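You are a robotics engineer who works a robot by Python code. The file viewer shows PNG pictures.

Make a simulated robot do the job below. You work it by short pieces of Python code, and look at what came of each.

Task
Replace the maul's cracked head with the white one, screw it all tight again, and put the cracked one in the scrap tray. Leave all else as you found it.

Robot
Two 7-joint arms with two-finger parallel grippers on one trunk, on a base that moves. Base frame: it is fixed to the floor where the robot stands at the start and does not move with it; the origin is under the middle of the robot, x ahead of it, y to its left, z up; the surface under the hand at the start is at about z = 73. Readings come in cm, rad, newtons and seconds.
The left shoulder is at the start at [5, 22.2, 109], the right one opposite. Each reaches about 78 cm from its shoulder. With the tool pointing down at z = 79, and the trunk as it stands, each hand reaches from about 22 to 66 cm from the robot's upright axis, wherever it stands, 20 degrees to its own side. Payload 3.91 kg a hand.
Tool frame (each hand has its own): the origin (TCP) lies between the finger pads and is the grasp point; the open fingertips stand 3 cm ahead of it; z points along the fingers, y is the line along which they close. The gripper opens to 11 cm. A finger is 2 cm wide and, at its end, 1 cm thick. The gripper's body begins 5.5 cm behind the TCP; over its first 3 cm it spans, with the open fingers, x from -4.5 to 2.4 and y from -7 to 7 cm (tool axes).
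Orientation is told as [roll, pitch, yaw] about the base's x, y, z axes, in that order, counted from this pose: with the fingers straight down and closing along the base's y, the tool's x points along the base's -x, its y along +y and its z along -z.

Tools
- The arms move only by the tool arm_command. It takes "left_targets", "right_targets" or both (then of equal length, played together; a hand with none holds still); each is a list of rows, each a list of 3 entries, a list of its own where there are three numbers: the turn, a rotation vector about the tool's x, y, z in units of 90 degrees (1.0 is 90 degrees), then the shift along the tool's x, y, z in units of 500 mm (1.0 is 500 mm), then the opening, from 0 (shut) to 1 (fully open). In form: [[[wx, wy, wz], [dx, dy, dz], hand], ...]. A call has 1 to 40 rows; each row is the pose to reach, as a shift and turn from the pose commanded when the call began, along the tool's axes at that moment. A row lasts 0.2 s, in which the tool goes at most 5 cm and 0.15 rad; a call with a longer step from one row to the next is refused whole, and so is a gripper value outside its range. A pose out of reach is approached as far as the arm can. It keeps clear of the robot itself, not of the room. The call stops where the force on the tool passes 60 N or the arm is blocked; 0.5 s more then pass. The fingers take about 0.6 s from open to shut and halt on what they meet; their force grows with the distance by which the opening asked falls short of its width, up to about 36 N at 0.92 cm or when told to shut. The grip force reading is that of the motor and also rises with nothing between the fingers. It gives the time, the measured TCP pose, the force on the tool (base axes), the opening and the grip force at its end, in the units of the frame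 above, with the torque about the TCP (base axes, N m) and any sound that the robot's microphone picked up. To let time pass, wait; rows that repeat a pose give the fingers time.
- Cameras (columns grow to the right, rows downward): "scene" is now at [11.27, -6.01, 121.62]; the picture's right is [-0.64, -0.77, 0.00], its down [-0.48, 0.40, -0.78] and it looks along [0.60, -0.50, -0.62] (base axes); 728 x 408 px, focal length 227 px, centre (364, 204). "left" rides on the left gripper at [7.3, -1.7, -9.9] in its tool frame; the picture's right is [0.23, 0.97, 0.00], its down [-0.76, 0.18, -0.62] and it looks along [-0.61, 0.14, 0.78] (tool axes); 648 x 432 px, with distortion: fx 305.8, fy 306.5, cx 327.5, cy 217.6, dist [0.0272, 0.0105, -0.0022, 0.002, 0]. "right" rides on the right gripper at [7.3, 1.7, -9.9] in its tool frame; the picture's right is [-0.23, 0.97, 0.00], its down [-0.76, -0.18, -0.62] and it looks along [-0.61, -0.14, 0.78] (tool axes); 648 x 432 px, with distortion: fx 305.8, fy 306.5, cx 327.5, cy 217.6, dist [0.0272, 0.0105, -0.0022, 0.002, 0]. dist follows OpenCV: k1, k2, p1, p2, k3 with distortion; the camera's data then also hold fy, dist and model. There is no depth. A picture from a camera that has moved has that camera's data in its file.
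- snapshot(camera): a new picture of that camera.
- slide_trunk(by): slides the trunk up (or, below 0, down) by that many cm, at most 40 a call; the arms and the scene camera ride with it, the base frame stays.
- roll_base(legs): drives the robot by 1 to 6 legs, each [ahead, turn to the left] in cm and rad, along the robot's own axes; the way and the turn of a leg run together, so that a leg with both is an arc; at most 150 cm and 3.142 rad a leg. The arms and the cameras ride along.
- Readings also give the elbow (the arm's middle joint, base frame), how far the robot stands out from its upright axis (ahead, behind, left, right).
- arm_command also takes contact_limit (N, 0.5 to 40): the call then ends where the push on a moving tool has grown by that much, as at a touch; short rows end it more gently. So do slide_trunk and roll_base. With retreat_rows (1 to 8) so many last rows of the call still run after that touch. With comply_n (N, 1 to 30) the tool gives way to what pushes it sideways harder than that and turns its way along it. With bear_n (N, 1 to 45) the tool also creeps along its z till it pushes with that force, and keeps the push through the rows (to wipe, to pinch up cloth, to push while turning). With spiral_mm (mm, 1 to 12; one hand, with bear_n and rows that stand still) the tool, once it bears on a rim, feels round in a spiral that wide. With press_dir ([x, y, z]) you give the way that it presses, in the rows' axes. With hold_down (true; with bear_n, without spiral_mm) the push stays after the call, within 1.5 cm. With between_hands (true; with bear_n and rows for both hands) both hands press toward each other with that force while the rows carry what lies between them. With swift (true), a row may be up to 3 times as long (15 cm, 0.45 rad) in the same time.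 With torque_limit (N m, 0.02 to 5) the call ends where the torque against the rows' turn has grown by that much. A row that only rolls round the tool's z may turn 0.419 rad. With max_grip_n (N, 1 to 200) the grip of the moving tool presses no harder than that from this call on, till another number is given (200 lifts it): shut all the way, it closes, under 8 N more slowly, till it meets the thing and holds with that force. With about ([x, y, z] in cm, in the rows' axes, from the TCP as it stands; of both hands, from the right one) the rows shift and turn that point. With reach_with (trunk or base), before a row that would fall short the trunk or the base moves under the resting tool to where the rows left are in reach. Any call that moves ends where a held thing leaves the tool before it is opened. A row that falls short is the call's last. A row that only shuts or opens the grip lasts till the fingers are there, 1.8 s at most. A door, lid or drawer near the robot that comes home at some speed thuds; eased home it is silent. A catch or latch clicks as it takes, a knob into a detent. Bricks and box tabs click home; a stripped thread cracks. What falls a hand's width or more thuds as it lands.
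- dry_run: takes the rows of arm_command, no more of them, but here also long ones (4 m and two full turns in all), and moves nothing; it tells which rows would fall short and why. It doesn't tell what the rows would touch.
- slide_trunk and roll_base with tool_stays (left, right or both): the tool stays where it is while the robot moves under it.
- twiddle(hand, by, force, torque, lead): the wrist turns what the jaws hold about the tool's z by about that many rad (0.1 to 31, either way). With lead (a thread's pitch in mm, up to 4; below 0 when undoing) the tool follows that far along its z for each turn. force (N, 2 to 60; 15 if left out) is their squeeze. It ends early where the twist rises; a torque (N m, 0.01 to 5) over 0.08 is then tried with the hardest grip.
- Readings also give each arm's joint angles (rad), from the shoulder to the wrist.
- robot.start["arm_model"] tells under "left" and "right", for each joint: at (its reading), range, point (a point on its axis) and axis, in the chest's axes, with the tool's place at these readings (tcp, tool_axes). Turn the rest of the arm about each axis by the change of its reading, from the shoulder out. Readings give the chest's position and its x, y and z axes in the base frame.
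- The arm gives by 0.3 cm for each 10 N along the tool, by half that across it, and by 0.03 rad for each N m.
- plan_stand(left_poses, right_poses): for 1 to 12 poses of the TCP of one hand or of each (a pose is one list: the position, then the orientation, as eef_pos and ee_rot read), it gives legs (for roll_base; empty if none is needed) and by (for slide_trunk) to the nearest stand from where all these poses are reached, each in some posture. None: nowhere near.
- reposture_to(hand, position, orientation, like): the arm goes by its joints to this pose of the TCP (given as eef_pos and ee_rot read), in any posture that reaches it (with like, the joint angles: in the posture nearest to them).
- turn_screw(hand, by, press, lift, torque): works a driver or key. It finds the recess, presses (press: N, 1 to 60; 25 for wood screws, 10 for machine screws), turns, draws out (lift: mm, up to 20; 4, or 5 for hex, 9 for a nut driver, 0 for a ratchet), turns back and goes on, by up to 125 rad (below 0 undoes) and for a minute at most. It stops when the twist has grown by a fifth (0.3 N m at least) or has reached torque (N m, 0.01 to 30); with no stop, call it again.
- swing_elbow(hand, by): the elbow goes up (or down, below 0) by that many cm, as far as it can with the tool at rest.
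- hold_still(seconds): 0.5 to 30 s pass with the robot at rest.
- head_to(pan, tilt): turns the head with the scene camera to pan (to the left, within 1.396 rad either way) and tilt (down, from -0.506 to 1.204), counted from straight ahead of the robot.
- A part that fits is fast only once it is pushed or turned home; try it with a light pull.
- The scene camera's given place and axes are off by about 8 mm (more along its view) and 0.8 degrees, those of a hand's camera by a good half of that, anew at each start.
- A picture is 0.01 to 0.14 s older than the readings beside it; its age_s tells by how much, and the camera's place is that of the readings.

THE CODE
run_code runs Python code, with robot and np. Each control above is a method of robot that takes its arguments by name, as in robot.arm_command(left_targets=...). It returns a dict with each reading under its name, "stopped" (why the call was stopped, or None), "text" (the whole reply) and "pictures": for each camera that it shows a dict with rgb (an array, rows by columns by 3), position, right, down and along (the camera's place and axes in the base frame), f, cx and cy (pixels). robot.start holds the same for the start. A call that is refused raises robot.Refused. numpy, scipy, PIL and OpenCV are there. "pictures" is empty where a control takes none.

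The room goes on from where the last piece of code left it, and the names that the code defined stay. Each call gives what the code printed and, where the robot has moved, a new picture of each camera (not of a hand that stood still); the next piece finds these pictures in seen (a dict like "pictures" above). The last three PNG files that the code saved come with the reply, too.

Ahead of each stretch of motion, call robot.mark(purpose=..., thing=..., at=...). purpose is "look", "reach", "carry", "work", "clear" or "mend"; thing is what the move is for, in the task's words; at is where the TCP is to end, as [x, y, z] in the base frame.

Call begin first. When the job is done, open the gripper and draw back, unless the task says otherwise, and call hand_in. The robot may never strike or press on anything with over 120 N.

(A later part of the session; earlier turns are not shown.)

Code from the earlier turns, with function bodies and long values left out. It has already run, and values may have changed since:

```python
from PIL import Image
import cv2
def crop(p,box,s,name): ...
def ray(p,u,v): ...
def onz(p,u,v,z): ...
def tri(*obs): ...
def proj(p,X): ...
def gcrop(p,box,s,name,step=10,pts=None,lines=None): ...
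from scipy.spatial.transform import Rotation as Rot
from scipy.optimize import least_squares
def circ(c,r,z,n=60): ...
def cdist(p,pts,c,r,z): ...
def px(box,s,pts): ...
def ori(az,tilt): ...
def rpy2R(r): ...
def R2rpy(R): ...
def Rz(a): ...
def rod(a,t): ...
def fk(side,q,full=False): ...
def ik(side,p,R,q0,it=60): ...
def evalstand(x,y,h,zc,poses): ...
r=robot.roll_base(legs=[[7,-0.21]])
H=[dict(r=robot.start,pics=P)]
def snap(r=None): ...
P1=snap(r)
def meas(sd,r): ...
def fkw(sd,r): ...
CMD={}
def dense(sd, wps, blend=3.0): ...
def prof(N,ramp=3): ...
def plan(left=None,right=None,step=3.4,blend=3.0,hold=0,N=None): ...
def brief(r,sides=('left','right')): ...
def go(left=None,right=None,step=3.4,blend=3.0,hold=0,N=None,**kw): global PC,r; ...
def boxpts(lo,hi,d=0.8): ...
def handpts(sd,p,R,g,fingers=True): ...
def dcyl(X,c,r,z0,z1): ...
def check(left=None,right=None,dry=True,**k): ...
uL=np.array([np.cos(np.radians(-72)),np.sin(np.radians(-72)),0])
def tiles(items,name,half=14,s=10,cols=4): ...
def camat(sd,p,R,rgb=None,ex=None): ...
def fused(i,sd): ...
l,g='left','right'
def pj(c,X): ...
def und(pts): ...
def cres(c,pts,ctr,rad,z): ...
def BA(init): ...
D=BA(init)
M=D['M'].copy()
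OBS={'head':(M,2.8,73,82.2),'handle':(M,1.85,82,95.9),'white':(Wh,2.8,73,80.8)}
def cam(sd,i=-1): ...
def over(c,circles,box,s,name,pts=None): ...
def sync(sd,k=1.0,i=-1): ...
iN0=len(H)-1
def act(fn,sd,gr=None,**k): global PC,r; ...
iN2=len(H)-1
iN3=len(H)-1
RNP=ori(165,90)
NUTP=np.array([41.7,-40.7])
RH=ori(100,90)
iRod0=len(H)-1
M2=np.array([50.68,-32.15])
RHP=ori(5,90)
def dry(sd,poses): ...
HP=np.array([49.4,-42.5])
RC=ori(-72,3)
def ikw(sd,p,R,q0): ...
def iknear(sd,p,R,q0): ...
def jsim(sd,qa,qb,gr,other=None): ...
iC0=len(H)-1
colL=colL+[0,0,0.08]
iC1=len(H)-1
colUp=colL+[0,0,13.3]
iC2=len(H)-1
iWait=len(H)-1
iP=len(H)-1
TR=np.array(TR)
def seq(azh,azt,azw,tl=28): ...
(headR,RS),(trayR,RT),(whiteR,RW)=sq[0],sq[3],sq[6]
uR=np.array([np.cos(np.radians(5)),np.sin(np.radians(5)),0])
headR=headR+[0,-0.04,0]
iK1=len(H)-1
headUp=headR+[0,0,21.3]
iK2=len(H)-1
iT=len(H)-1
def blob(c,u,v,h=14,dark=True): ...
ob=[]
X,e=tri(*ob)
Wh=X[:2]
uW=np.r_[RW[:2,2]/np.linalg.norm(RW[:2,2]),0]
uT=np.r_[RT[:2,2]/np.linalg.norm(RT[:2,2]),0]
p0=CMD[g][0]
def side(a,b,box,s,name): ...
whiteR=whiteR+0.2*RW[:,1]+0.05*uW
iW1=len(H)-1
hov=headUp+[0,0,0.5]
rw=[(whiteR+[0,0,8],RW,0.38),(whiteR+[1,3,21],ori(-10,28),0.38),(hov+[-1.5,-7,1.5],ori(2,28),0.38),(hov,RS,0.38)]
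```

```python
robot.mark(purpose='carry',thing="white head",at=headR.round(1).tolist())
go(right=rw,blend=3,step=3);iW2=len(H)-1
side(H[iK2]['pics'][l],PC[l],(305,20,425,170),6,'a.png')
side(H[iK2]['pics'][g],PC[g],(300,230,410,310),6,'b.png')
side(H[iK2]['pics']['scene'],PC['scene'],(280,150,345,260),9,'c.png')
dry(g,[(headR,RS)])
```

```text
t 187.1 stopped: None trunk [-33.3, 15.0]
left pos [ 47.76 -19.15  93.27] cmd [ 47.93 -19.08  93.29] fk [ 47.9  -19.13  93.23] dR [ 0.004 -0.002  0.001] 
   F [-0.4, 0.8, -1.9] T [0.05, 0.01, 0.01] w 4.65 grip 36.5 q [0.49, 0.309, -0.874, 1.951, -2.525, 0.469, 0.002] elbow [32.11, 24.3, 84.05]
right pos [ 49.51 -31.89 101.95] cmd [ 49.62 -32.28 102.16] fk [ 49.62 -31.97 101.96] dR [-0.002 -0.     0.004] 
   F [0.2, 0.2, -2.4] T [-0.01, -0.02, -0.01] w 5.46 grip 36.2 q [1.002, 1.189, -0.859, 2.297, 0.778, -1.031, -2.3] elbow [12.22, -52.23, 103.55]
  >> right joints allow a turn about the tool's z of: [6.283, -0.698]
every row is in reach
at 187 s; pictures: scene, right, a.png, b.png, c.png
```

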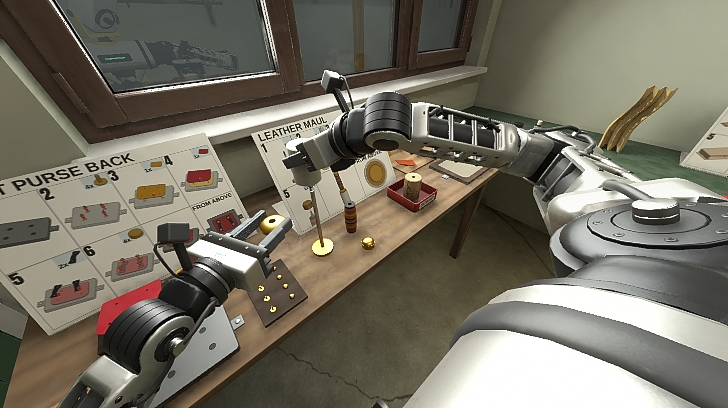

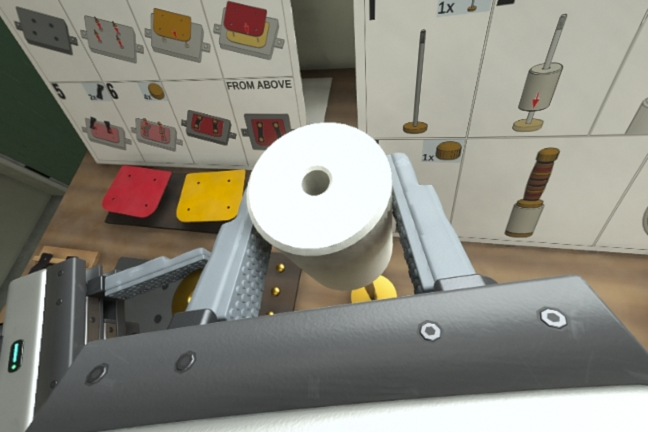

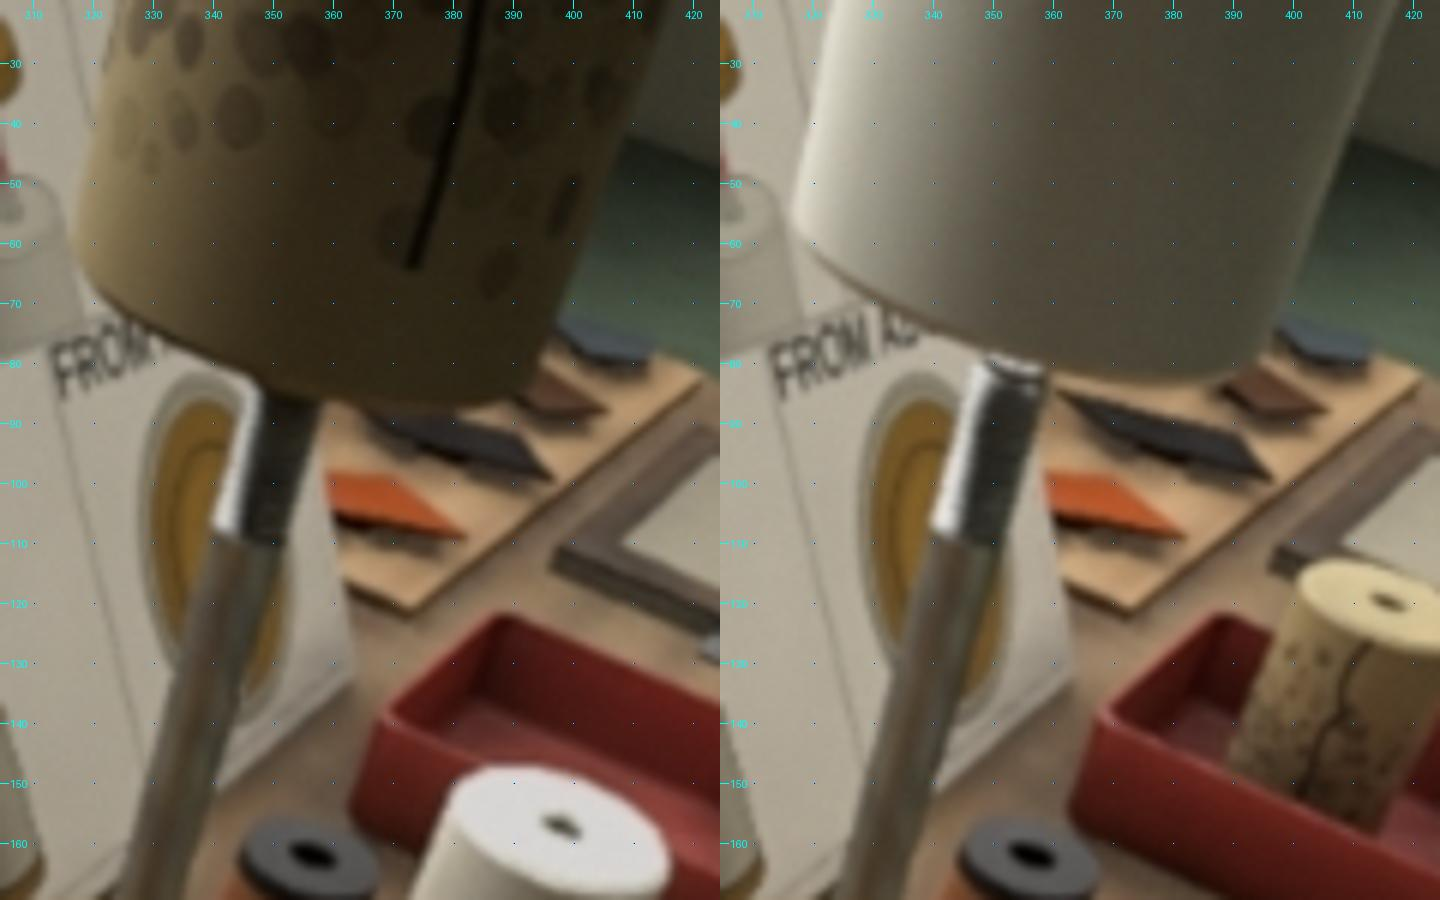

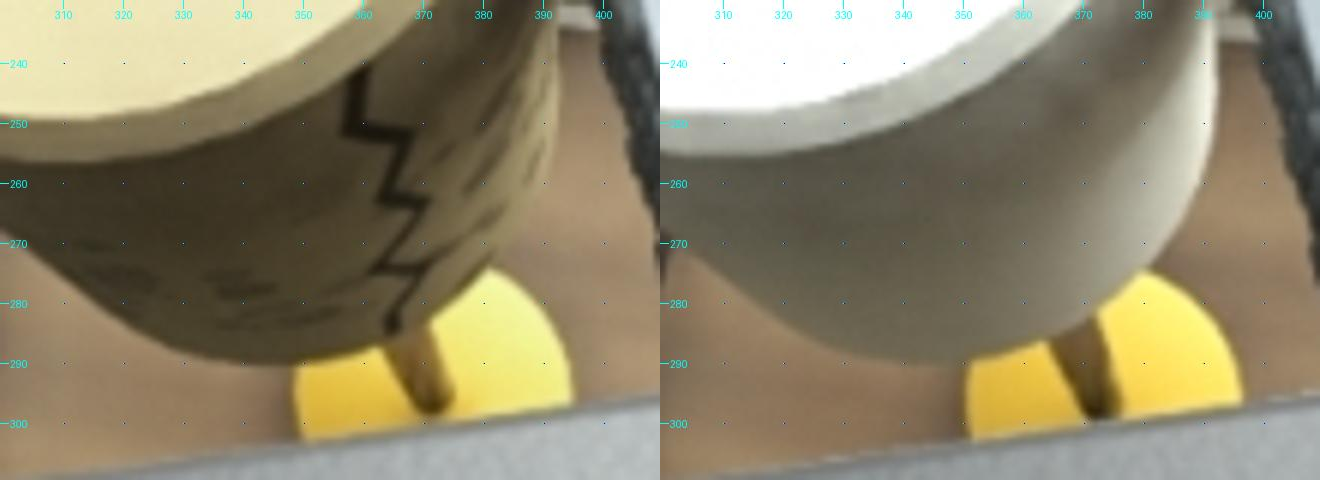

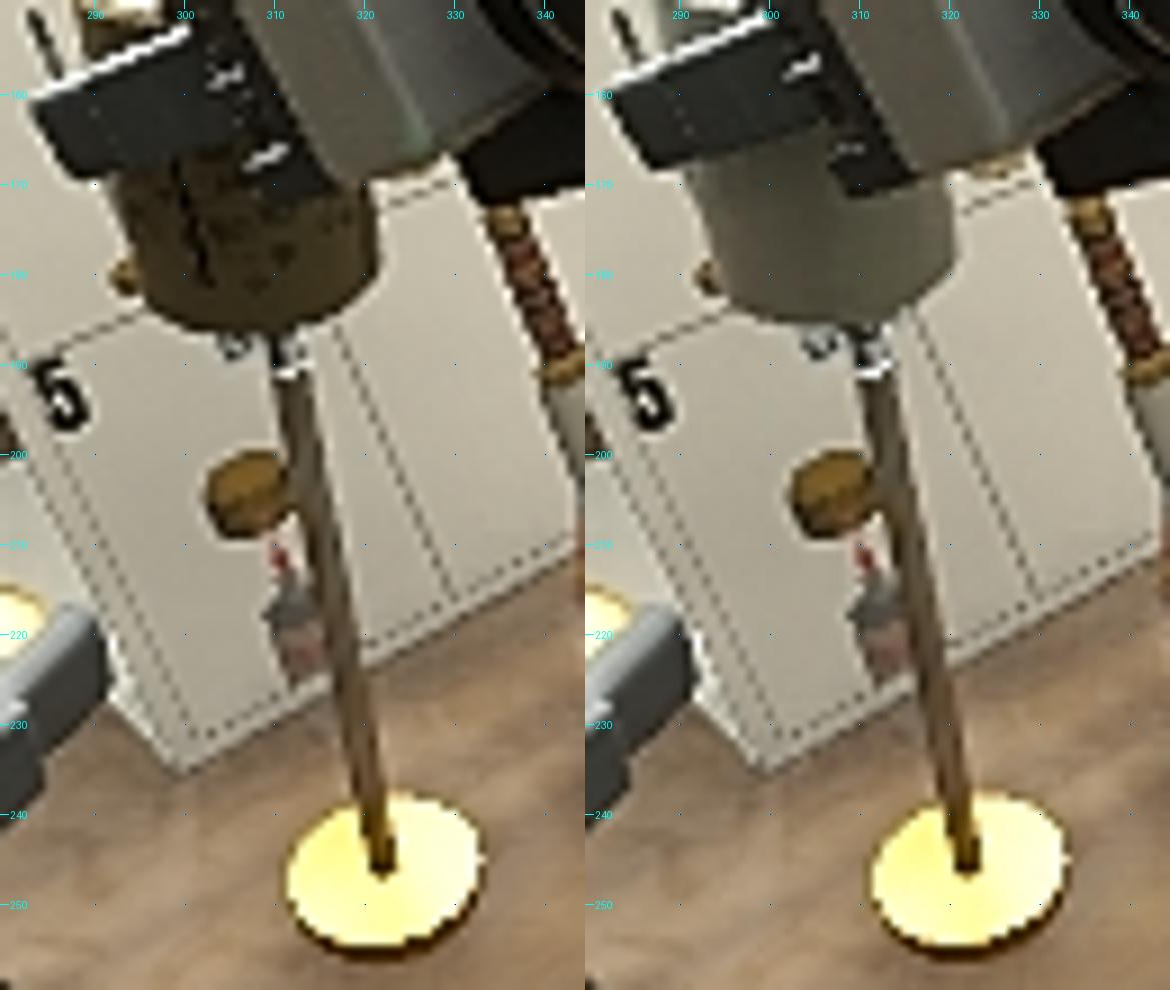

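```python
from scipy.ndimage import map_coordinates, gaussian_filter1d
# calibrate the scene camera on known points
S1=P1['scene']
sp=[(D['A'],308,294.5),(D['B'],266.5,327),(D['C'],241.5,280),(D['D'],280,258),(np.r_[Wh,80.89],383.2,199.4),(D['S'],299.5,234.5),(D['E'],237,322),(np.r_[M,95.3],309.8,180),(TR[2],386.3,187.5)]
def scam(x,rgb=None):
    C=Rot.from_rotvec(x[3:]).as_matrix()@np.stack([S1['right'],S1['down'],S1['along']],1)
    return dict(S1,position=S1['position']+x[:3],right=C[:,0],down=C[:,1],along=C[:,2],rgb=rgb)
s=least_squares(lambda x:np.r_[np.concatenate([pj(scam(x),X)[0]-[u,v] for X,u,v in sp]),x/np.r_[[1]*3,[.015]*3]],np.zeros(6));SX=s.x;print(SX.round(3),s.fun.round(1))
def avg(cn,n=6): return np.mean([robot.snapshot(camera=cn)['pictures'][cn]['rgb'].astype(float) for i in range(n)],0).astype(np.uint8)
def rect(c,ctr,z0,z1,w=4,res=0.02):
    d=np.r_[ctr-c['position'][:2],0];d/=np.linalg.norm(d);n=np.array([d[1],-d[0],0])
    xs=np.arange(-w,w+1e-6,res);zs=np.arange(z1,z0,-res)
    X=np.r_[ctr,0]+xs[None,:,None]*n+zs[:,None,None]*np.array([0,0,1]);q=pj(c,X.reshape(-1,3))
    im=np.stack([map_coordinates(c['rgb'][...,k].astype(float),[q[:,1],q[:,0]],order=3) for k in range(3)],1).reshape(len(zs),len(xs),3)
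    return im,xs,zs,n
def mid(c,ctr,z0,z1,rad,tol=0.4):
    im,xs,zs,n=rect(c,ctr,z0,z1);G=np.linalg.norm(gaussian_filter1d(im.mean(0),1.5,axis=0,order=1),axis=1);e=[]
    for sg in(-1,1):
        m=abs(xs-sg*rad)<tol;e.append(xs[m][G[m].argmax()])
    return round((e[0]+e[1])/2,3),round(e[1]-e[0],2),n[:2].round(2)
def rects(cs,ctr,z0,z1,name,w=4):
    ims=[]
    for c in cs:
        im=rect(c,ctr,z0,z1,w)[0];im[::4,im.shape[1]//2]=[0,255,0];ims.append(im)
    Image.fromarray(np.clip(np.hstack(ims),0,255).astype(np.uint8)).save(name)
cl=dict(cam(l,iWait),rgb=avg('left'));cs=scam(SX,avg('scene'));clk=dict(cl,rgb=H[iK2]['pics'][l]['rgb']);csk=scam(SX,H[iK2]['pics']['scene']['rgb'])
for nm,c in (('left now',cl),('left old',clk),('scene now',cs),('scene old',csk)):
    print(nm,'head',mid(c,M2,96.3,97.5,2.8),'rod',mid(c,M2,89.5,92,0.5,0.3),mid(c,M2,87,89.5,0.5,0.3)[:2],mid(c,M2,78,84,0.5,0.3)[:2])
rects([cl,cs,csk],M2,84,100,'a.png')
for i in (iK1,iK2,iW2):
    p,R=fused(i,g);p1,R1=fused(iK1,g);print(p.round(2),(p+R@R1.T@(np.r_[M2,74.25]-p1)).round(2),(R@R1.T@[0,0,1]).round(4))
print((fused(iW2,g)[1]@fused(iW1,g)[1].T@[0,0,1]).round(4))
```

```text
[ 0.095  1.37   0.06   0.018  0.005 -0.003] [-0.   1.  -1.2 -0.6 -0.4  1.1  0.1 -0.   0.2 -0.3  0.5  0.6  0.7 -0.9
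  0.3 -0.2 -0.1 -0.3  0.1  1.4  0.1  1.2  0.3 -0.2]
left now head (np.float64(-0.01), np.float64(5.74), array([-0.99, -0.17])) rod (np.float64(0.08), np.float64(0.96), array([-0.99, -0.17])) (np.float64(0.07), np.float64(0.98)) (np.float64(-0.04), np.float64(0.48))
left old head (np.float64(-0.02), np.float64(5.64), array([-0.99, -0.17])) rod (np.float64(0.09), np.float64(0.94), array([-0.99, -0.17])) (np.float64(0.08), np.float64(0.96)) (np.float64(0.07), np.float64(0.58))
scene now head (np.float64(-0.36), np.float64(5.52), array([-0.59, -0.81])) rod (np.float64(-0.03), np.float64(0.9), array([-0.59, -0.81])) (np.float64(-0.03), np.float64(0.9)) (np.float64(-0.03), np.float64(0.94))
scene old head (np.float64(-0.24), np.float64(5.64), array([-0.59, -0.81])) rod (np.float64(-0.03), np.float64(0.9), array([-0.59, -0.81])) (np.float64(-0.02), np.float64(0.92)) (np.float64(-0.02), np.float64(0.92))
[ 49.61 -32.23  80.49] [ 50.68 -32.15  74.25] [-0. -0.  1.]
[ 49.69 -32.11 101.66] [ 50.75 -32.03  95.41] [1.7e-03 1.0e-04 1.0e+00]
[ 49.57 -31.94 101.99] [ 50.69 -31.86  95.76] [-7.4e-03  2.0e-04  1.0e+00]
[-0.0039 -0.003   1.    ]
at 187 s; pictures: a.png
```

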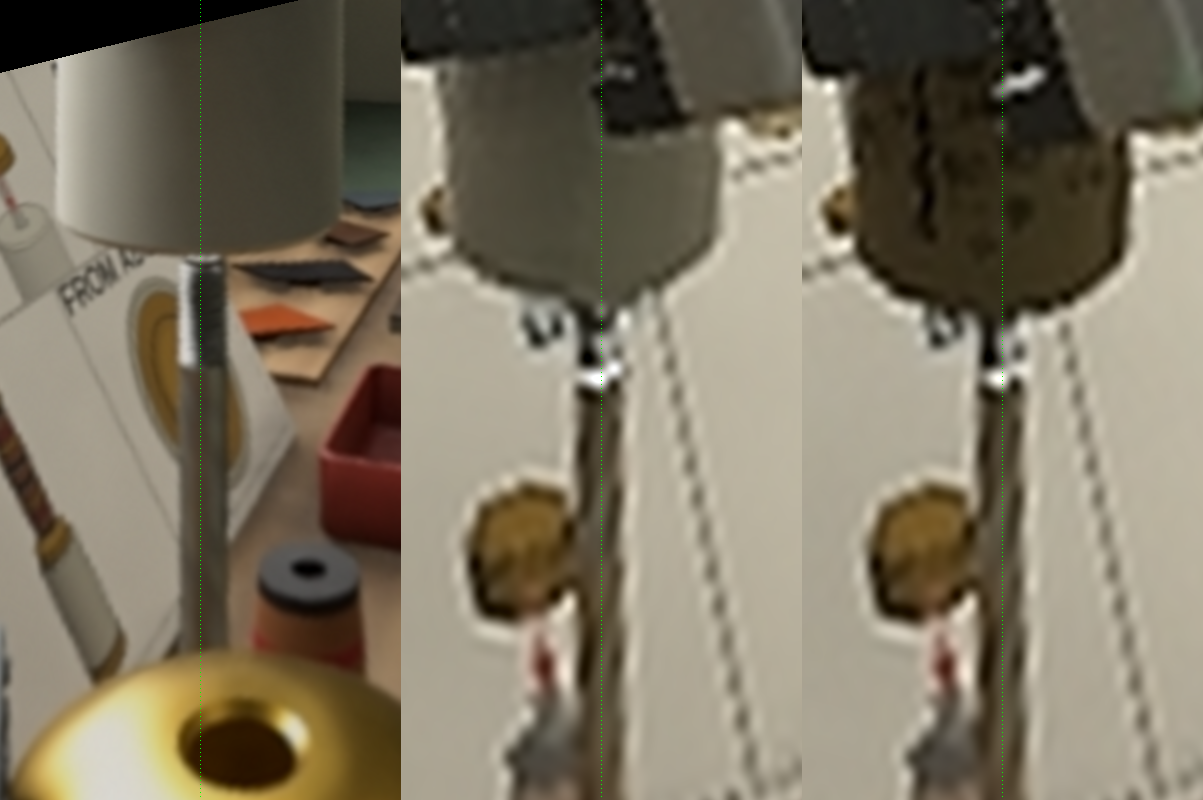

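```python
def offs(rad,zc,zr=(89,92),cl0=None,ctr=None):
    ctr=M2 if ctr is None else ctr
    cl=dict(cam(l,iWait) if cl0 is None else cl0,rgb=avg('left',4));cs=scam(SX,avg('scene',4));A=[];b=[]
    for c in (cl,cs):
        h=mid(c,ctr,*zc,rad);ro=mid(c,ctr,*zr,0.5,0.35);A.append(h[2]);b.append(h[0]-ro[0]);print(h[:2],ro[:2])
    rects([cl,cs],ctr,84,100,'a.png');return np.linalg.solve(np.array(A),b)
Rc=Rot.from_rotvec([-0.002,0.004,0]).as_matrix()@RS
go(right=[(CMD[g][0]+[0,-0.3,-0.4],Rc,0.38)],N=2)
print(offs(2.8,(95.9,97.1)))
p,R=fused(-1,g);print((p+R@R1.T@(np.r_[M2,74.25]-p1)).round(2),(R@fused(iW1,g)[1].T@[0,0,1]).round(4))
```

```text
t 187.8 stopped: None trunk [-33.3, 15.0]
left pos [ 47.77 -19.15  93.27] cmd [ 47.93 -19.08  93.29] fk [ 47.9  -19.13  93.23] dR [ 0.004 -0.002  0.004] 
   F [0.1, 1.0, -2.5] T [0.04, 0.02, 0.0] w 4.65 grip 35.6 q [0.49, 0.309, -0.874, 1.951, -2.525, 0.469, 0.002] elbow [32.41, 24.46, 84.23]
right pos [ 49.51 -32.26 101.49] cmd [ 49.62 -32.58 101.76] fk [ 49.56 -32.33 101.46] dR [-0.007  0.004  0.003] 
   F [0.0, -0.5, -2.0] T [0.02, 0.03, 0.01] w 5.46 grip 35.6 q [0.991, 1.201, -0.862, 2.293, 0.78, -1.018, -2.309] elbow [11.73, -52.34, 103.55]
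  >> right joints allow a turn about the tool's z of: [6.283, -0.698]
(np.float64(0.17), np.float64(5.66)) (np.float64(0.1), np.float64(0.96))
(np.float64(-0.17), np.float64(5.82)) (np.float64(-0.04), np.float64(0.92))
[-0.11231471  0.24230331]
[ 50.57 -32.25  95.28] [0.0052 0.0026 1.    ]
at 188 s; pictures: scene, right, a.png
```

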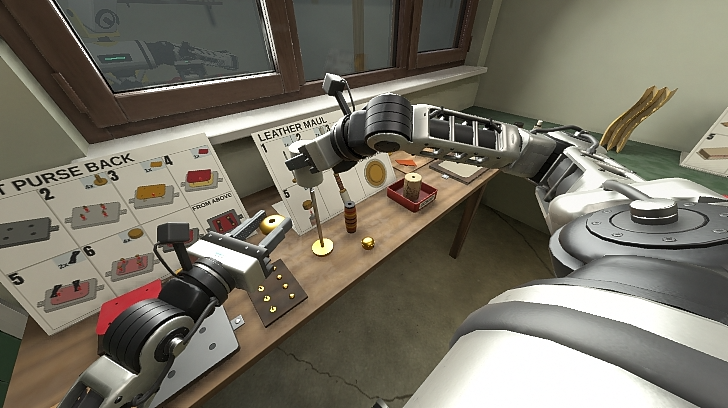

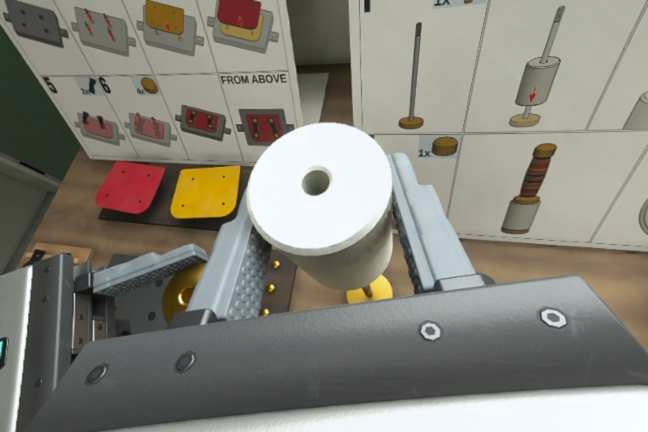

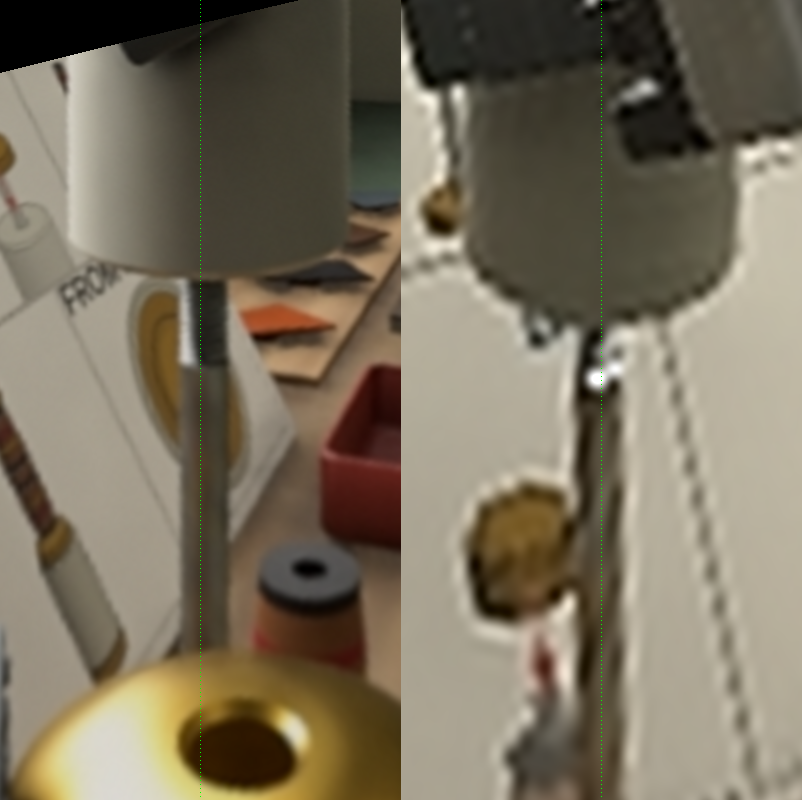

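```python
go(right=[(CMD[g][0]+[0.05,0,-0.3],None,0.38),(CMD[g][0]+[0.06,0.03,-3.0],None,0.38)],N=12,blend=0,contact_limit=3)
print(offs(2.8,(93.3,94.5),(87,90)))
```

```text
t 190.4 stopped: None trunk [-33.3, 15.0]
left pos [ 47.77 -19.15  93.27] cmd [ 47.93 -19.08  93.29] fk [ 47.9  -19.13  93.23] dR [ 0.003 -0.002  0.003] 
   F [0.7, 0.2, -2.2] T [0.02, 0.04, -0.02] w 4.65 grip 36.5 q [0.49, 0.309, -0.874, 1.951, -2.525, 0.469, 0.002] elbow [32.41, 24.46, 84.23]
right pos [ 49.61 -32.27  98.49] cmd [ 49.68 -32.55  98.76] fk [ 49.63 -32.32  98.46] dR [-0.007  0.004  0.001] 
   F [0.1, 0.2, -2.1] T [-0.01, 0.03, 0.01] w 5.46 grip 35.9 q [0.911, 1.206, -0.894, 2.29, 0.675, -0.955, -2.269] elbow [11.64, -52.21, 102.31]
  >> right joints allow a turn about the tool's z of: [6.283, -0.873]
(np.float64(0.08), np.float64(5.6)) (np.float64(0.08), np.float64(0.96))
(np.float64(-0.15), np.float64(5.22)) (np.float64(-0.02), np.float64(0.88))
[-0.03149943  0.18343786]
at 190 s; pictures: scene, right, a.png
```

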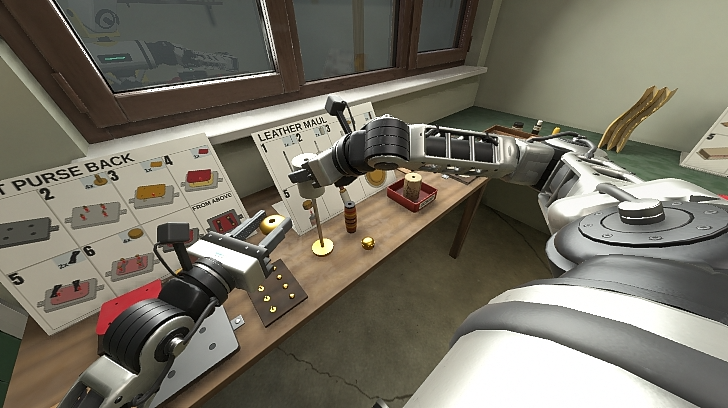

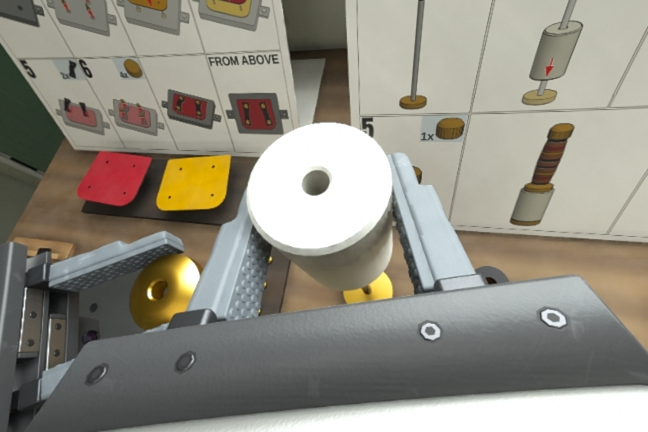

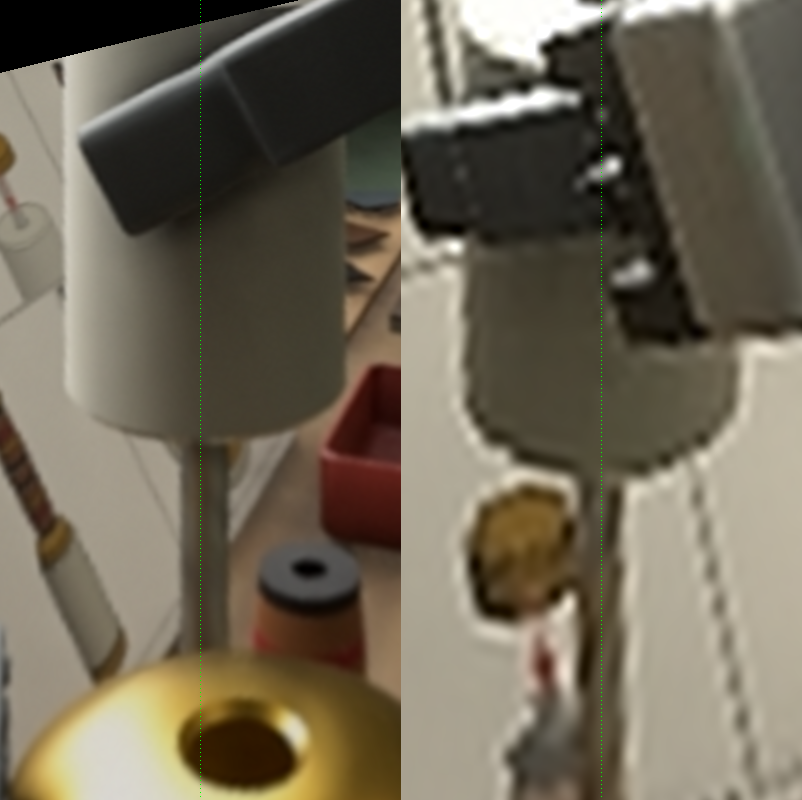

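```python
go(right=[([49.65,-32.40,81.2],Rot.from_rotvec([-0.001,0.002,0]).as_matrix()@RS,0.38)],N=20,contact_limit=6)
if not r['stopped']:
    go(right=[([49.65,-32.40,80.0],None,0.38)],N=6,contact_limit=4)
iW3=len(H)-1
side(H[iK1]['pics'][l],PC[l],(260,230,360,300),7,'a.png')
```

```text
t 197.9 stopped: None trunk [-33.3, 15.0]
left pos [ 47.76 -19.15  93.27] cmd [ 47.93 -19.08  93.29] fk [ 47.9  -19.13  93.23] dR [ 0.005 -0.002  0.002] 
   F [0.0, 0.5, -1.8] T [0.04, -0.02, 0.0] w 4.65 grip 36.3 q [0.49, 0.309, -0.874, 1.951, -2.525, 0.469, 0.002] elbow [32.41, 24.46, 84.23]
right pos [ 49.48 -32.27  81.04] cmd [ 49.65 -32.4   81.2 ] fk [ 49.52 -32.22  80.98] dR [-0.006  0.003  0.004] 
   F [-0.2, -0.6, -2.2] T [0.02, 0.01, 0.0] w 5.46 grip 36.0 q [0.482, 1.075, -0.997, 2.061, 0.024, -0.648, -2.012] elbow [9.55, -50.08, 95.65]
  >> right joints allow a turn about the tool's z of: [4.014, -2.094]
t 199.5 stopped: stopped in row 5 (right hand): the force on the tool changed by as much as was asked; the commanded pose now lies on the row's line, as far along as the tool got trunk [-33.3, 15.0]
left pos [ 47.76 -19.14  93.27] cmd [ 47.93 -19.08  93.29] fk [ 47.89 -19.12  93.24] dR [ 0.005 -0.002  0.002] 
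   F [-0.3, 0.3, -1.5] T [0.01, 0.0, 0.0] w 4.65 grip 36.4 q [0.49, 0.309, -0.874, 1.951, -2.525, 0.469, 0.002] elbow [32.51, 24.25, 84.24]
right pos [ 49.53 -32.33  80.42] cmd [ 49.53 -32.33  80.42] fk [ 49.54 -32.26  80.45] dR [0. 0. 0.] 
   F [-0.6, -0.6, 0.0] T [0.05, 0.05, 0.0] w 5.46 grip 36.1 q [0.466, 1.066, -0.993, 2.046, -0.003, -0.635, -1.998] elbow [9.35, -50.08, 95.37]
  >> right joints allow a turn about the tool's z of: [4.014, -2.094]
  >> stopped in row 5 (right hand): the force on the tool changed by as much as was asked; the commanded pose now lies on the row's line, as far along as the tool got
at 199 s; pictures: scene, right, a.png
```

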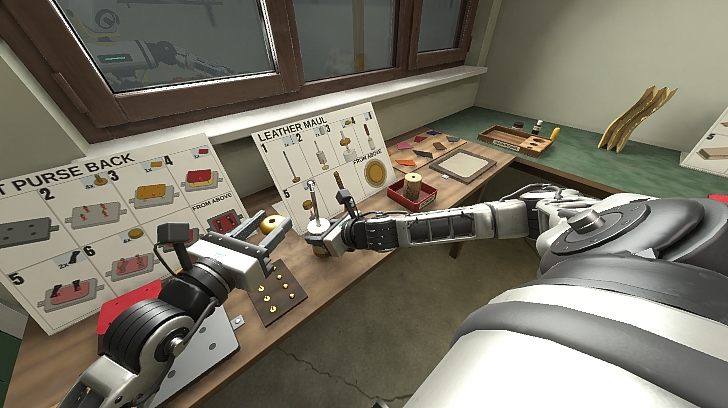

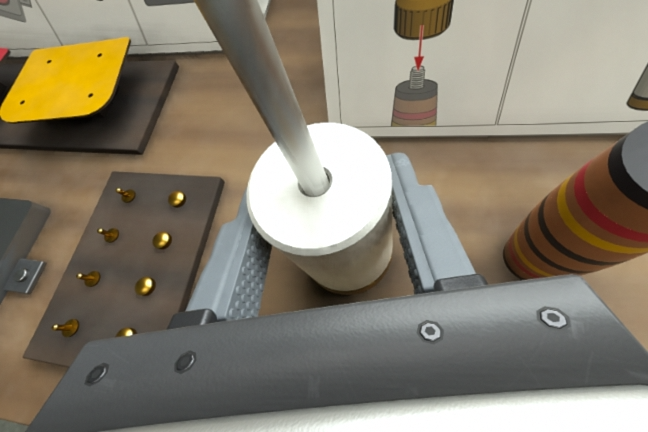

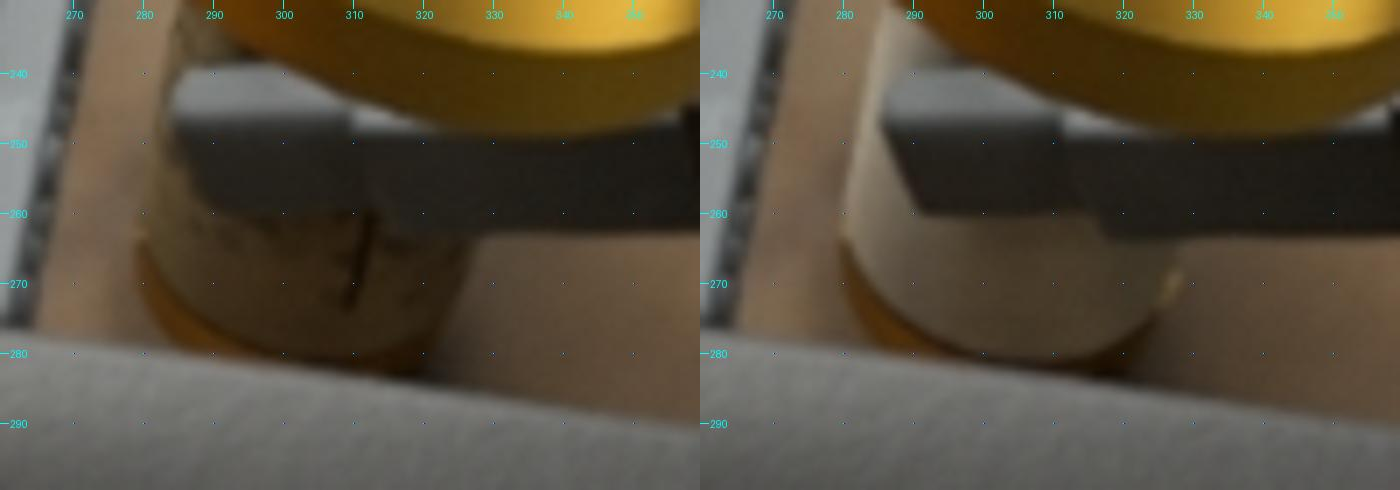

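```python
sync(g);OBS['head']=(M2,2.8,73,82.2)
robot.mark(purpose='clear',thing="white head",at=[43,-33,84])
go(right=[(None,None,0.7)],N=2);iW4=len(H)-1
p0=CMD[g][0]
rw=[(p0-6*uR+[0,0,4],RS,0.7),([43.5,-39,89],ori(5,50),0.62),(np.r_[HP+[-0.5,0],89],RHP,0.52),(np.r_[HP,84],RHP,0.48)]
check(right=rw,blend=2,step=3)
dry(g,[w[:2] for w in rw]+[(np.r_[HP,80.3],RHP),(np.r_[HP,95],ori(30,90)),(np.r_[HP+[0,2],104],ori(70,90)),(np.r_[M2,103.5],RH),(np.r_[M2,90.8],RH),(np.r_[M2,100.5],RH),([44,-38.5,100.5],ori(140,90)),(np.r_[NUTP,92],RNP),(np.r_[NUTP,76.3],RNP),(np.r_[NUTP,100],RNP),(np.r_[M2,98],RNP)])
```

```text
t 200.2 stopped: None trunk [-33.3, 15.0]
left pos [ 47.76 -19.14  93.28] cmd [ 47.93 -19.08  93.29] fk [ 47.89 -19.12  93.24] dR [ 0.003 -0.003  0.001] 
   F [0.4, -0.7, -1.0] T [0.05, 0.01, -0.01] w 4.65 grip 36.4 q [0.49, 0.309, -0.874, 1.951, -2.525, 0.469, 0.002] elbow [32.47, 24.22, 84.36]
right pos [ 49.5  -32.3   80.39] cmd [ 49.51 -32.25  80.45] fk [ 49.5  -32.2   80.36] dR [ 0.    -0.001 -0.001] 
   F [0.3, -0.7, 0.5] T [0.0, -0.03, 0.0] w 7.65 grip 0.1 q [0.464, 1.065, -0.993, 2.046, -0.003, -0.635, -1.998] elbow [9.49, -50.0, 95.4]
  >> right joints allow a turn about the tool's z of: [4.014, -2.094]
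16 rows {'hands': (7.6, 1), 'right-bench': (5.45, 0), 'right-head': (1.04, 0), 'right-nut': (4.13, 0), 'right-rod': (3.34, 0), 'right-handle': (0.89, 15), 'right-old': (17.86, 15), 'right-sheet': (7.33, 15)}
every row is in reach
right hand would fall short: row 6, 7, 8, 9, 10, 11, 12, 13, 14, 15 (row 6: joint 7 at its end (1 is at the shoulder); short by 11.7 cm and 0.367 rad; another posture of the arm reaches the last pose; with reach_with the robot looks for a place from which the rows are in reach)
at 200 s; pictures: scene, right
```

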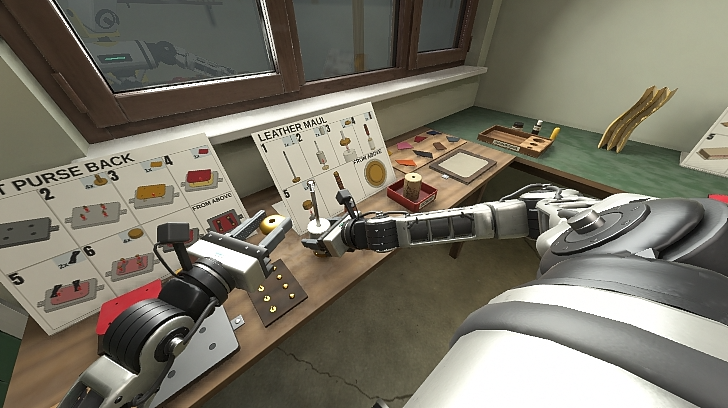

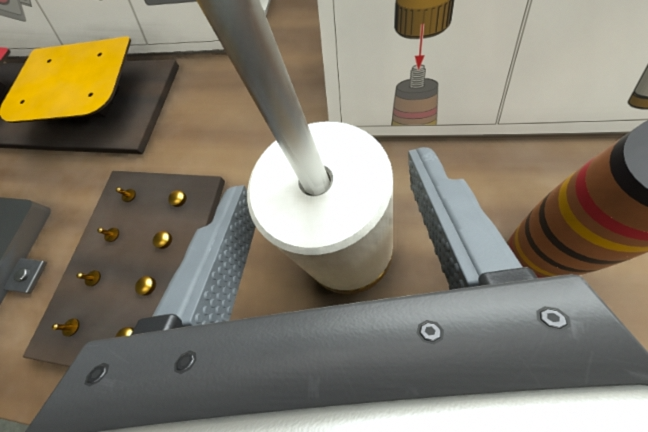

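```python
RH2=ori(-80,90);RN2=ori(-115,90)
rw=[(p0-6*uR+[0,0,4],RS,0.7),([43.5,-39,89],ori(-15,52),0.62),(np.r_[HP+[-0.5,0],89],RH2,0.52),(np.r_[HP,84],RH2,0.48)]
check(right=rw,blend=2,step=3)
dry(g,[w[:2] for w in rw]+[(np.r_[HP,80.3],RH2),(np.r_[HP+[0,2],104],RH2),(np.r_[M2,103.5],RH2),(np.r_[M2,90.8],RH2),(np.r_[M2,100.5],RH2),([44,-38.5,100.5],RN2),(np.r_[NUTP,92],RN2),(np.r_[NUTP,76.3],RN2),(np.r_[NUTP,100],RN2),(np.r_[M2,98],RN2)])
```

```text
22 rows {'hands': (7.61, 1), 'right-bench': (5.47, 0), 'right-head': (1.04, 0), 'right-nut': (4.15, 0), 'right-rod': (1.62, 15), 'right-handle': (0.84, 20), 'right-old': (16.6, 21), 'right-sheet': (8.09, 21)}
every row is in reach
every row is in reach
at 200 s; pictures: scene
```

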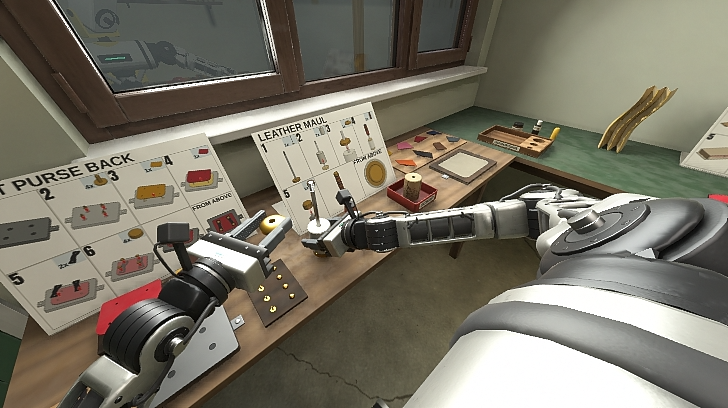

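```python
rw=[(p0-6*uR+[0,0,4],RS,0.7),([43,-43,89],ori(-15,52),0.62),([47,-44.5,89],ori(-65,85),0.55),(np.r_[HP,88],RH2,0.52),(np.r_[HP,80.4],RH2,0.45)]
colH=colUp+[-0.08,-0.02,0.1]
lw=[(colH+[0,0,0.8]-7*uL,RC,0.3),(colH+[0,0,0.6]-2*uL,RC,0.3),(colH,RC,0.3)]
check(lw,rw,blend=2,step=3)
```

```text
23 rows {'hands': (4.34, 22), 'left-bench': (16.03, 0), 'left-head': (11.49, 22), 'left-nut': (21.03, 22), 'left-rod': (1.4, 22), 'left-handle': (14.12, 22), 'left-old': (34.09, 22), 'left-sheet': (16.0, 22), 'right-bench': (4.2, 22), 'right-head': (1.04, 0), 'right-nut': (3.25, 22), 'right-rod': (3.34, 0), 'right-handle': (0.72, 22), 'right-old': (14.47, 22), 'right-sheet': (6.59, 22)}
every row is in reach
at 200 s; pictures: scene
```

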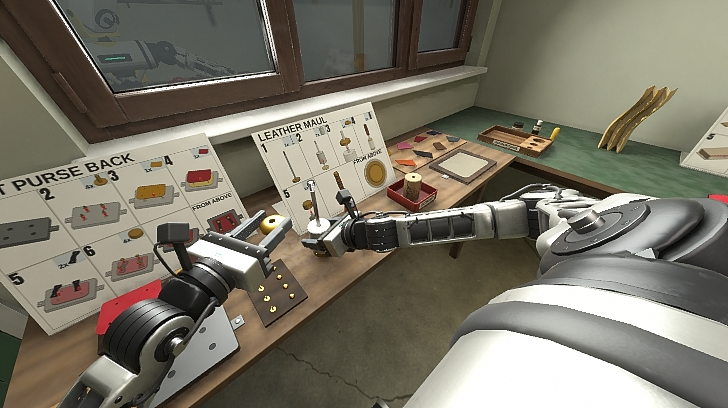

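```python
csRod=scam(SX,avg('scene'));clRod=dict(cam(l,iWait),rgb=avg('left'))
a_,b_=mid(clRod,M2,89,92,0.5,0.35),mid(csRod,M2,89,92,0.5,0.35);print(a_,b_)
dM=np.linalg.solve([a_[2],b_[2]],[a_[0]-0.08,b_[0]+0.03]);print('rod shift',dM)
rw[-2:]=[(np.r_[HP,88.5],RH2,0.52),(np.r_[HP,86],RH2,0.5)]
robot.mark(purpose='carry',thing="maul's brass collar",at=colL.round(1).tolist())
go(lw,rw,blend=2,step=3);iC3=len(H)-1
side(H[iC2]['pics'][l],PC[l],(265,160,395,300),5,'a.png')
side(H[iC2]['pics']['scene'],PC['scene'],(280,155,345,240),9,'b.png')
```

```text
(np.float64(0.23), np.float64(0.98), array([-0.99, -0.17])) (np.float64(0.03), np.float64(0.9), array([-0.59, -0.81]))
rod shift [-0.1586374   0.04147662]
t 205.0 stopped: None trunk [-33.3, 15.0]
left pos [ 49.99 -30.66  96.84] cmd [ 50.06 -30.51  96.89] fk [ 50.   -30.59  96.89] dR [ 0.004 -0.002  0.003] 
   F [-0.5, -0.1, -1.2] T [0.02, -0.01, 0.05] w 4.65 grip 35.9 q [0.674, -0.066, -0.888, 1.581, -2.611, 0.513, -0.007] elbow [34.81, 12.34, 86.72]
right pos [ 49.39 -42.41  85.85] cmd [ 49.4 -42.5  86. ] fk [ 49.51 -42.4   85.89] dR [ 0.     0.005 -0.001] 
   F [0.0, 0.5, 0.6] T [-0.01, -0.02, -0.02] w 5.36 grip 0.0 q [1.037, 0.805, -0.871, 1.442, 1.164, -1.801, -1.499] elbow [21.61, -47.69, 99.08]
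  >> left joints allow a turn about the tool's z of: [3.491, -0.698]
  >> right joints allow a turn about the tool's z of: [4.538, -1.571]
at 205 s; pictures: scene, right, left, a.png, b.png
```

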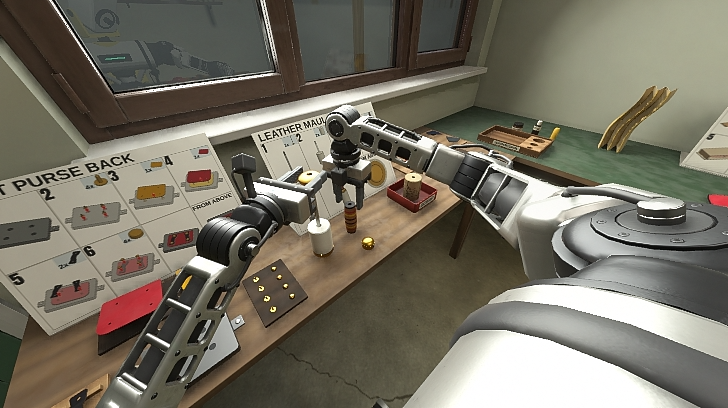

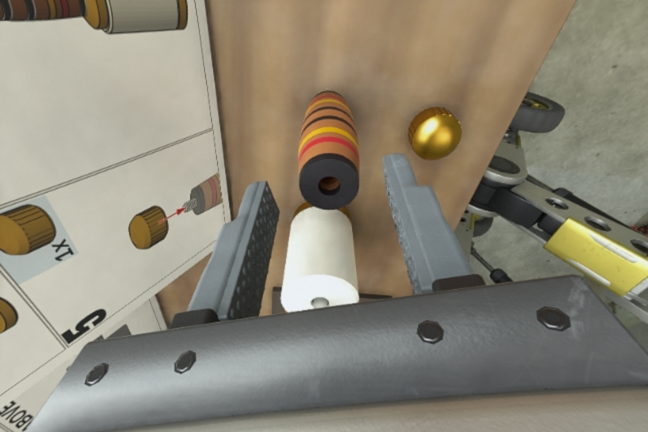

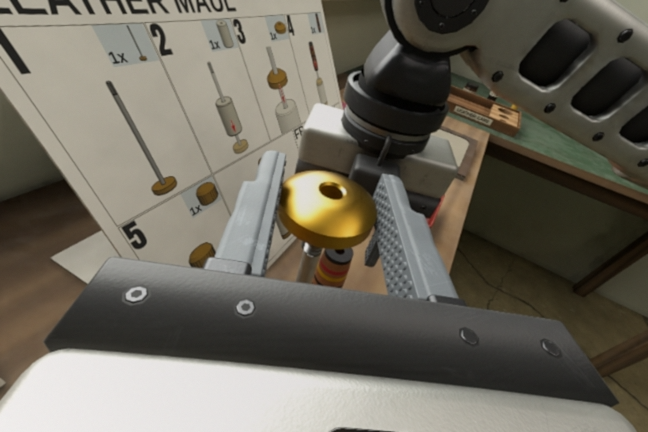

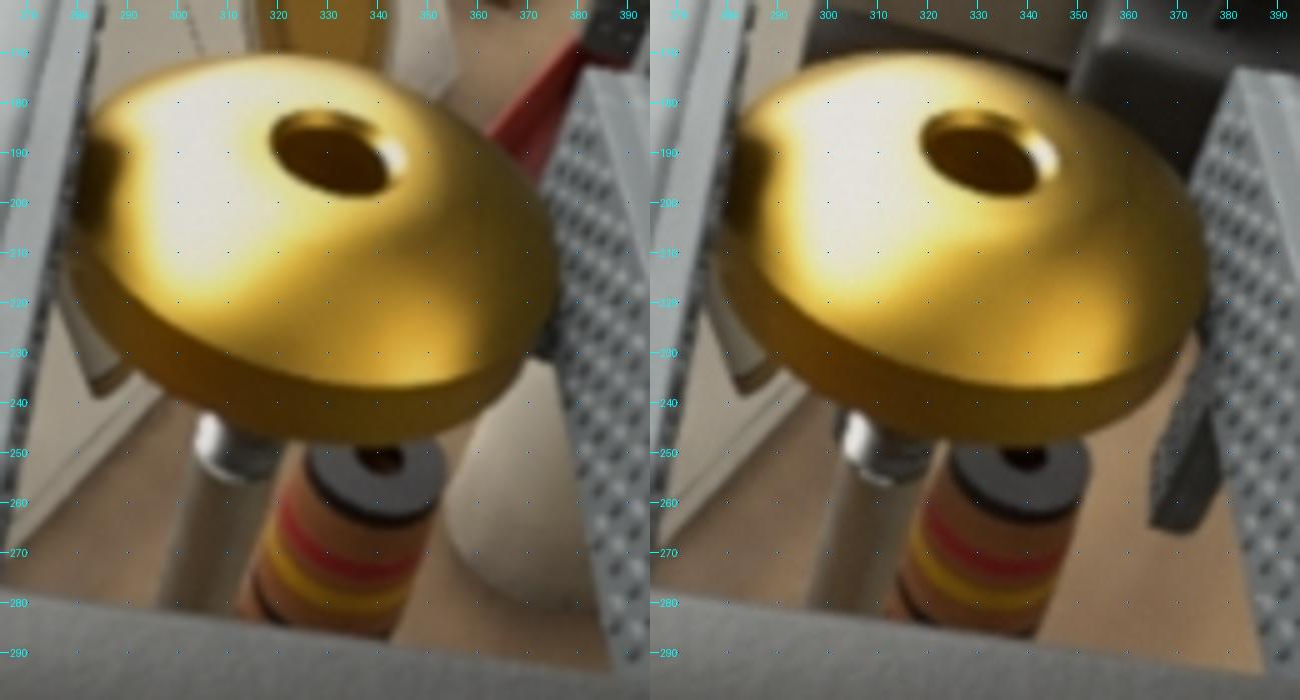

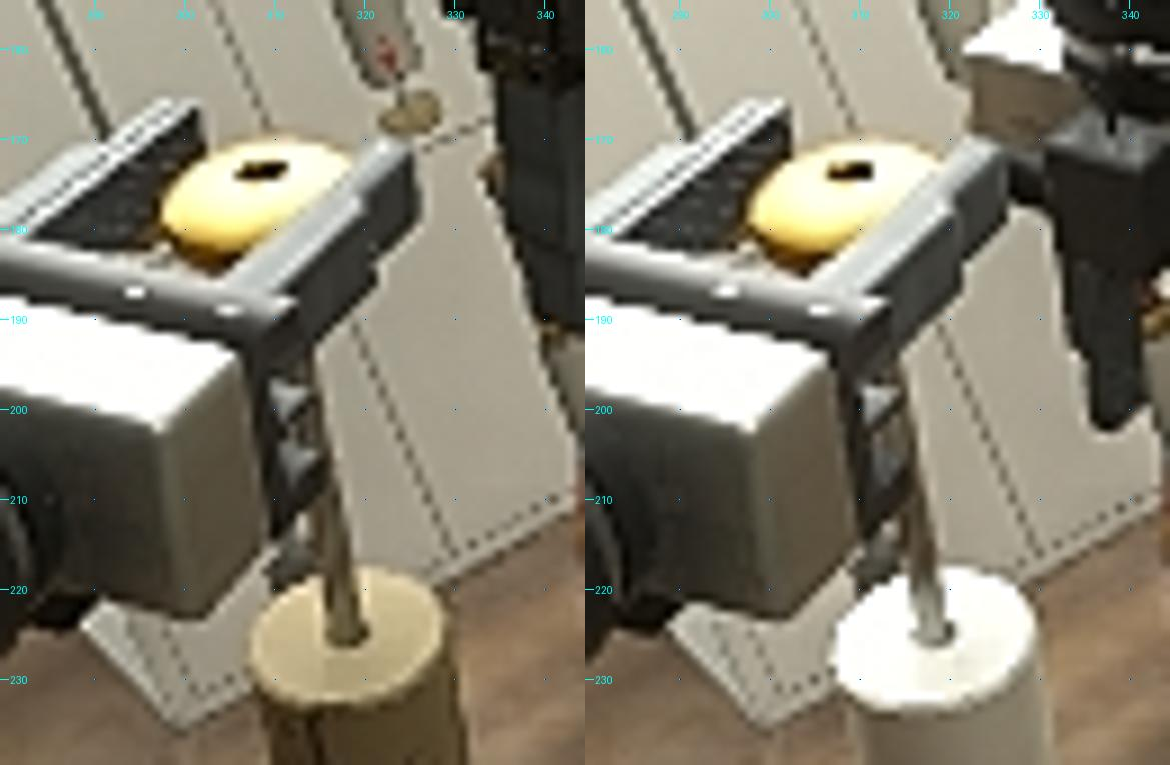

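```python
M3=M2+dM
def colfit(i):
    c=cam(l,i);b=((265,160),5)
    hole=px(*b,[(269,145),(285,117),(325,109),(370,122),(402,150),(403,178),(360,197),(310,187),(280,165)])
    top=px(*b,[(90,255),(150,308),(230,355),(310,380),(380,386),(450,380)]);bot=px(*b,[(110,350),(200,410),(280,437),(380,442),(460,425),(510,385)])
    p,R=fused(i,l)
    s=least_squares(lambda x:np.r_[cres(c,top,x[:2],2.37,x[2]),cres(c,bot,x[:2],2.37,x[2]-x[3]),cres(c,hole,x[:2],0.65,x[2]+x[4])],[*M2,p[2]-0.5,0.75,0.6]);return s.x.round(2),s.fun.round(1)
for i,zr in ((iC1,(85,88)),(iC2,(90.3,92)),(iC3,(90.3,92))):
    x,f=colfit(i);c=cam(l,i);print(x,abs(f).max(),'rod rel. to collar',mid(c,x[:2],*zr,0.5,0.35),'collar',mid(c,x[:2],x[2]-0.5,x[2]-0.1,2.4,0.3), fused(i,l)[0].round(2))
cs=scam(SX,avg('scene'));print(mid(csRod,M3,89,92,0.5,0.35),mid(cs,M3,96.7,96.95,0.55,0.35))
x,f=colfit(iC3);rects([cam(l),cs,csRod],x[:2],88,99,'a.png')
```

```text
[ 50.66 -32.06  83.07   0.74   0.62] 1.0 rod rel. to collar (np.float64(-0.02), np.float64(0.96), array([-0.99, -0.13])) collar (np.float64(0.09), np.float64(5.14), array([-0.99, -0.13])) [ 50.13 -30.55  83.39]
[ 50.7  -32.12  96.49   0.74   0.63] 1.0 rod rel. to collar (np.float64(-0.04), np.float64(0.88), array([-0.99, -0.14])) collar (np.float64(0.02), np.float64(4.96), array([-0.99, -0.14])) [ 50.16 -30.61  96.82]
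[ 50.52 -32.15  96.51   0.74   0.63] 1.0 rod rel. to collar (np.float64(0.03), np.float64(0.98), array([-0.99, -0.14])) collar (np.float64(0.02), np.float64(4.96), array([-0.99, -0.14])) [ 49.98 -30.65  96.83]
(np.float64(-0.03), np.float64(0.9), array([-0.59, -0.81])) (np.float64(0.02), np.float64(1.0), array([-0.59, -0.81]))
at 205 s; pictures: a.png
```

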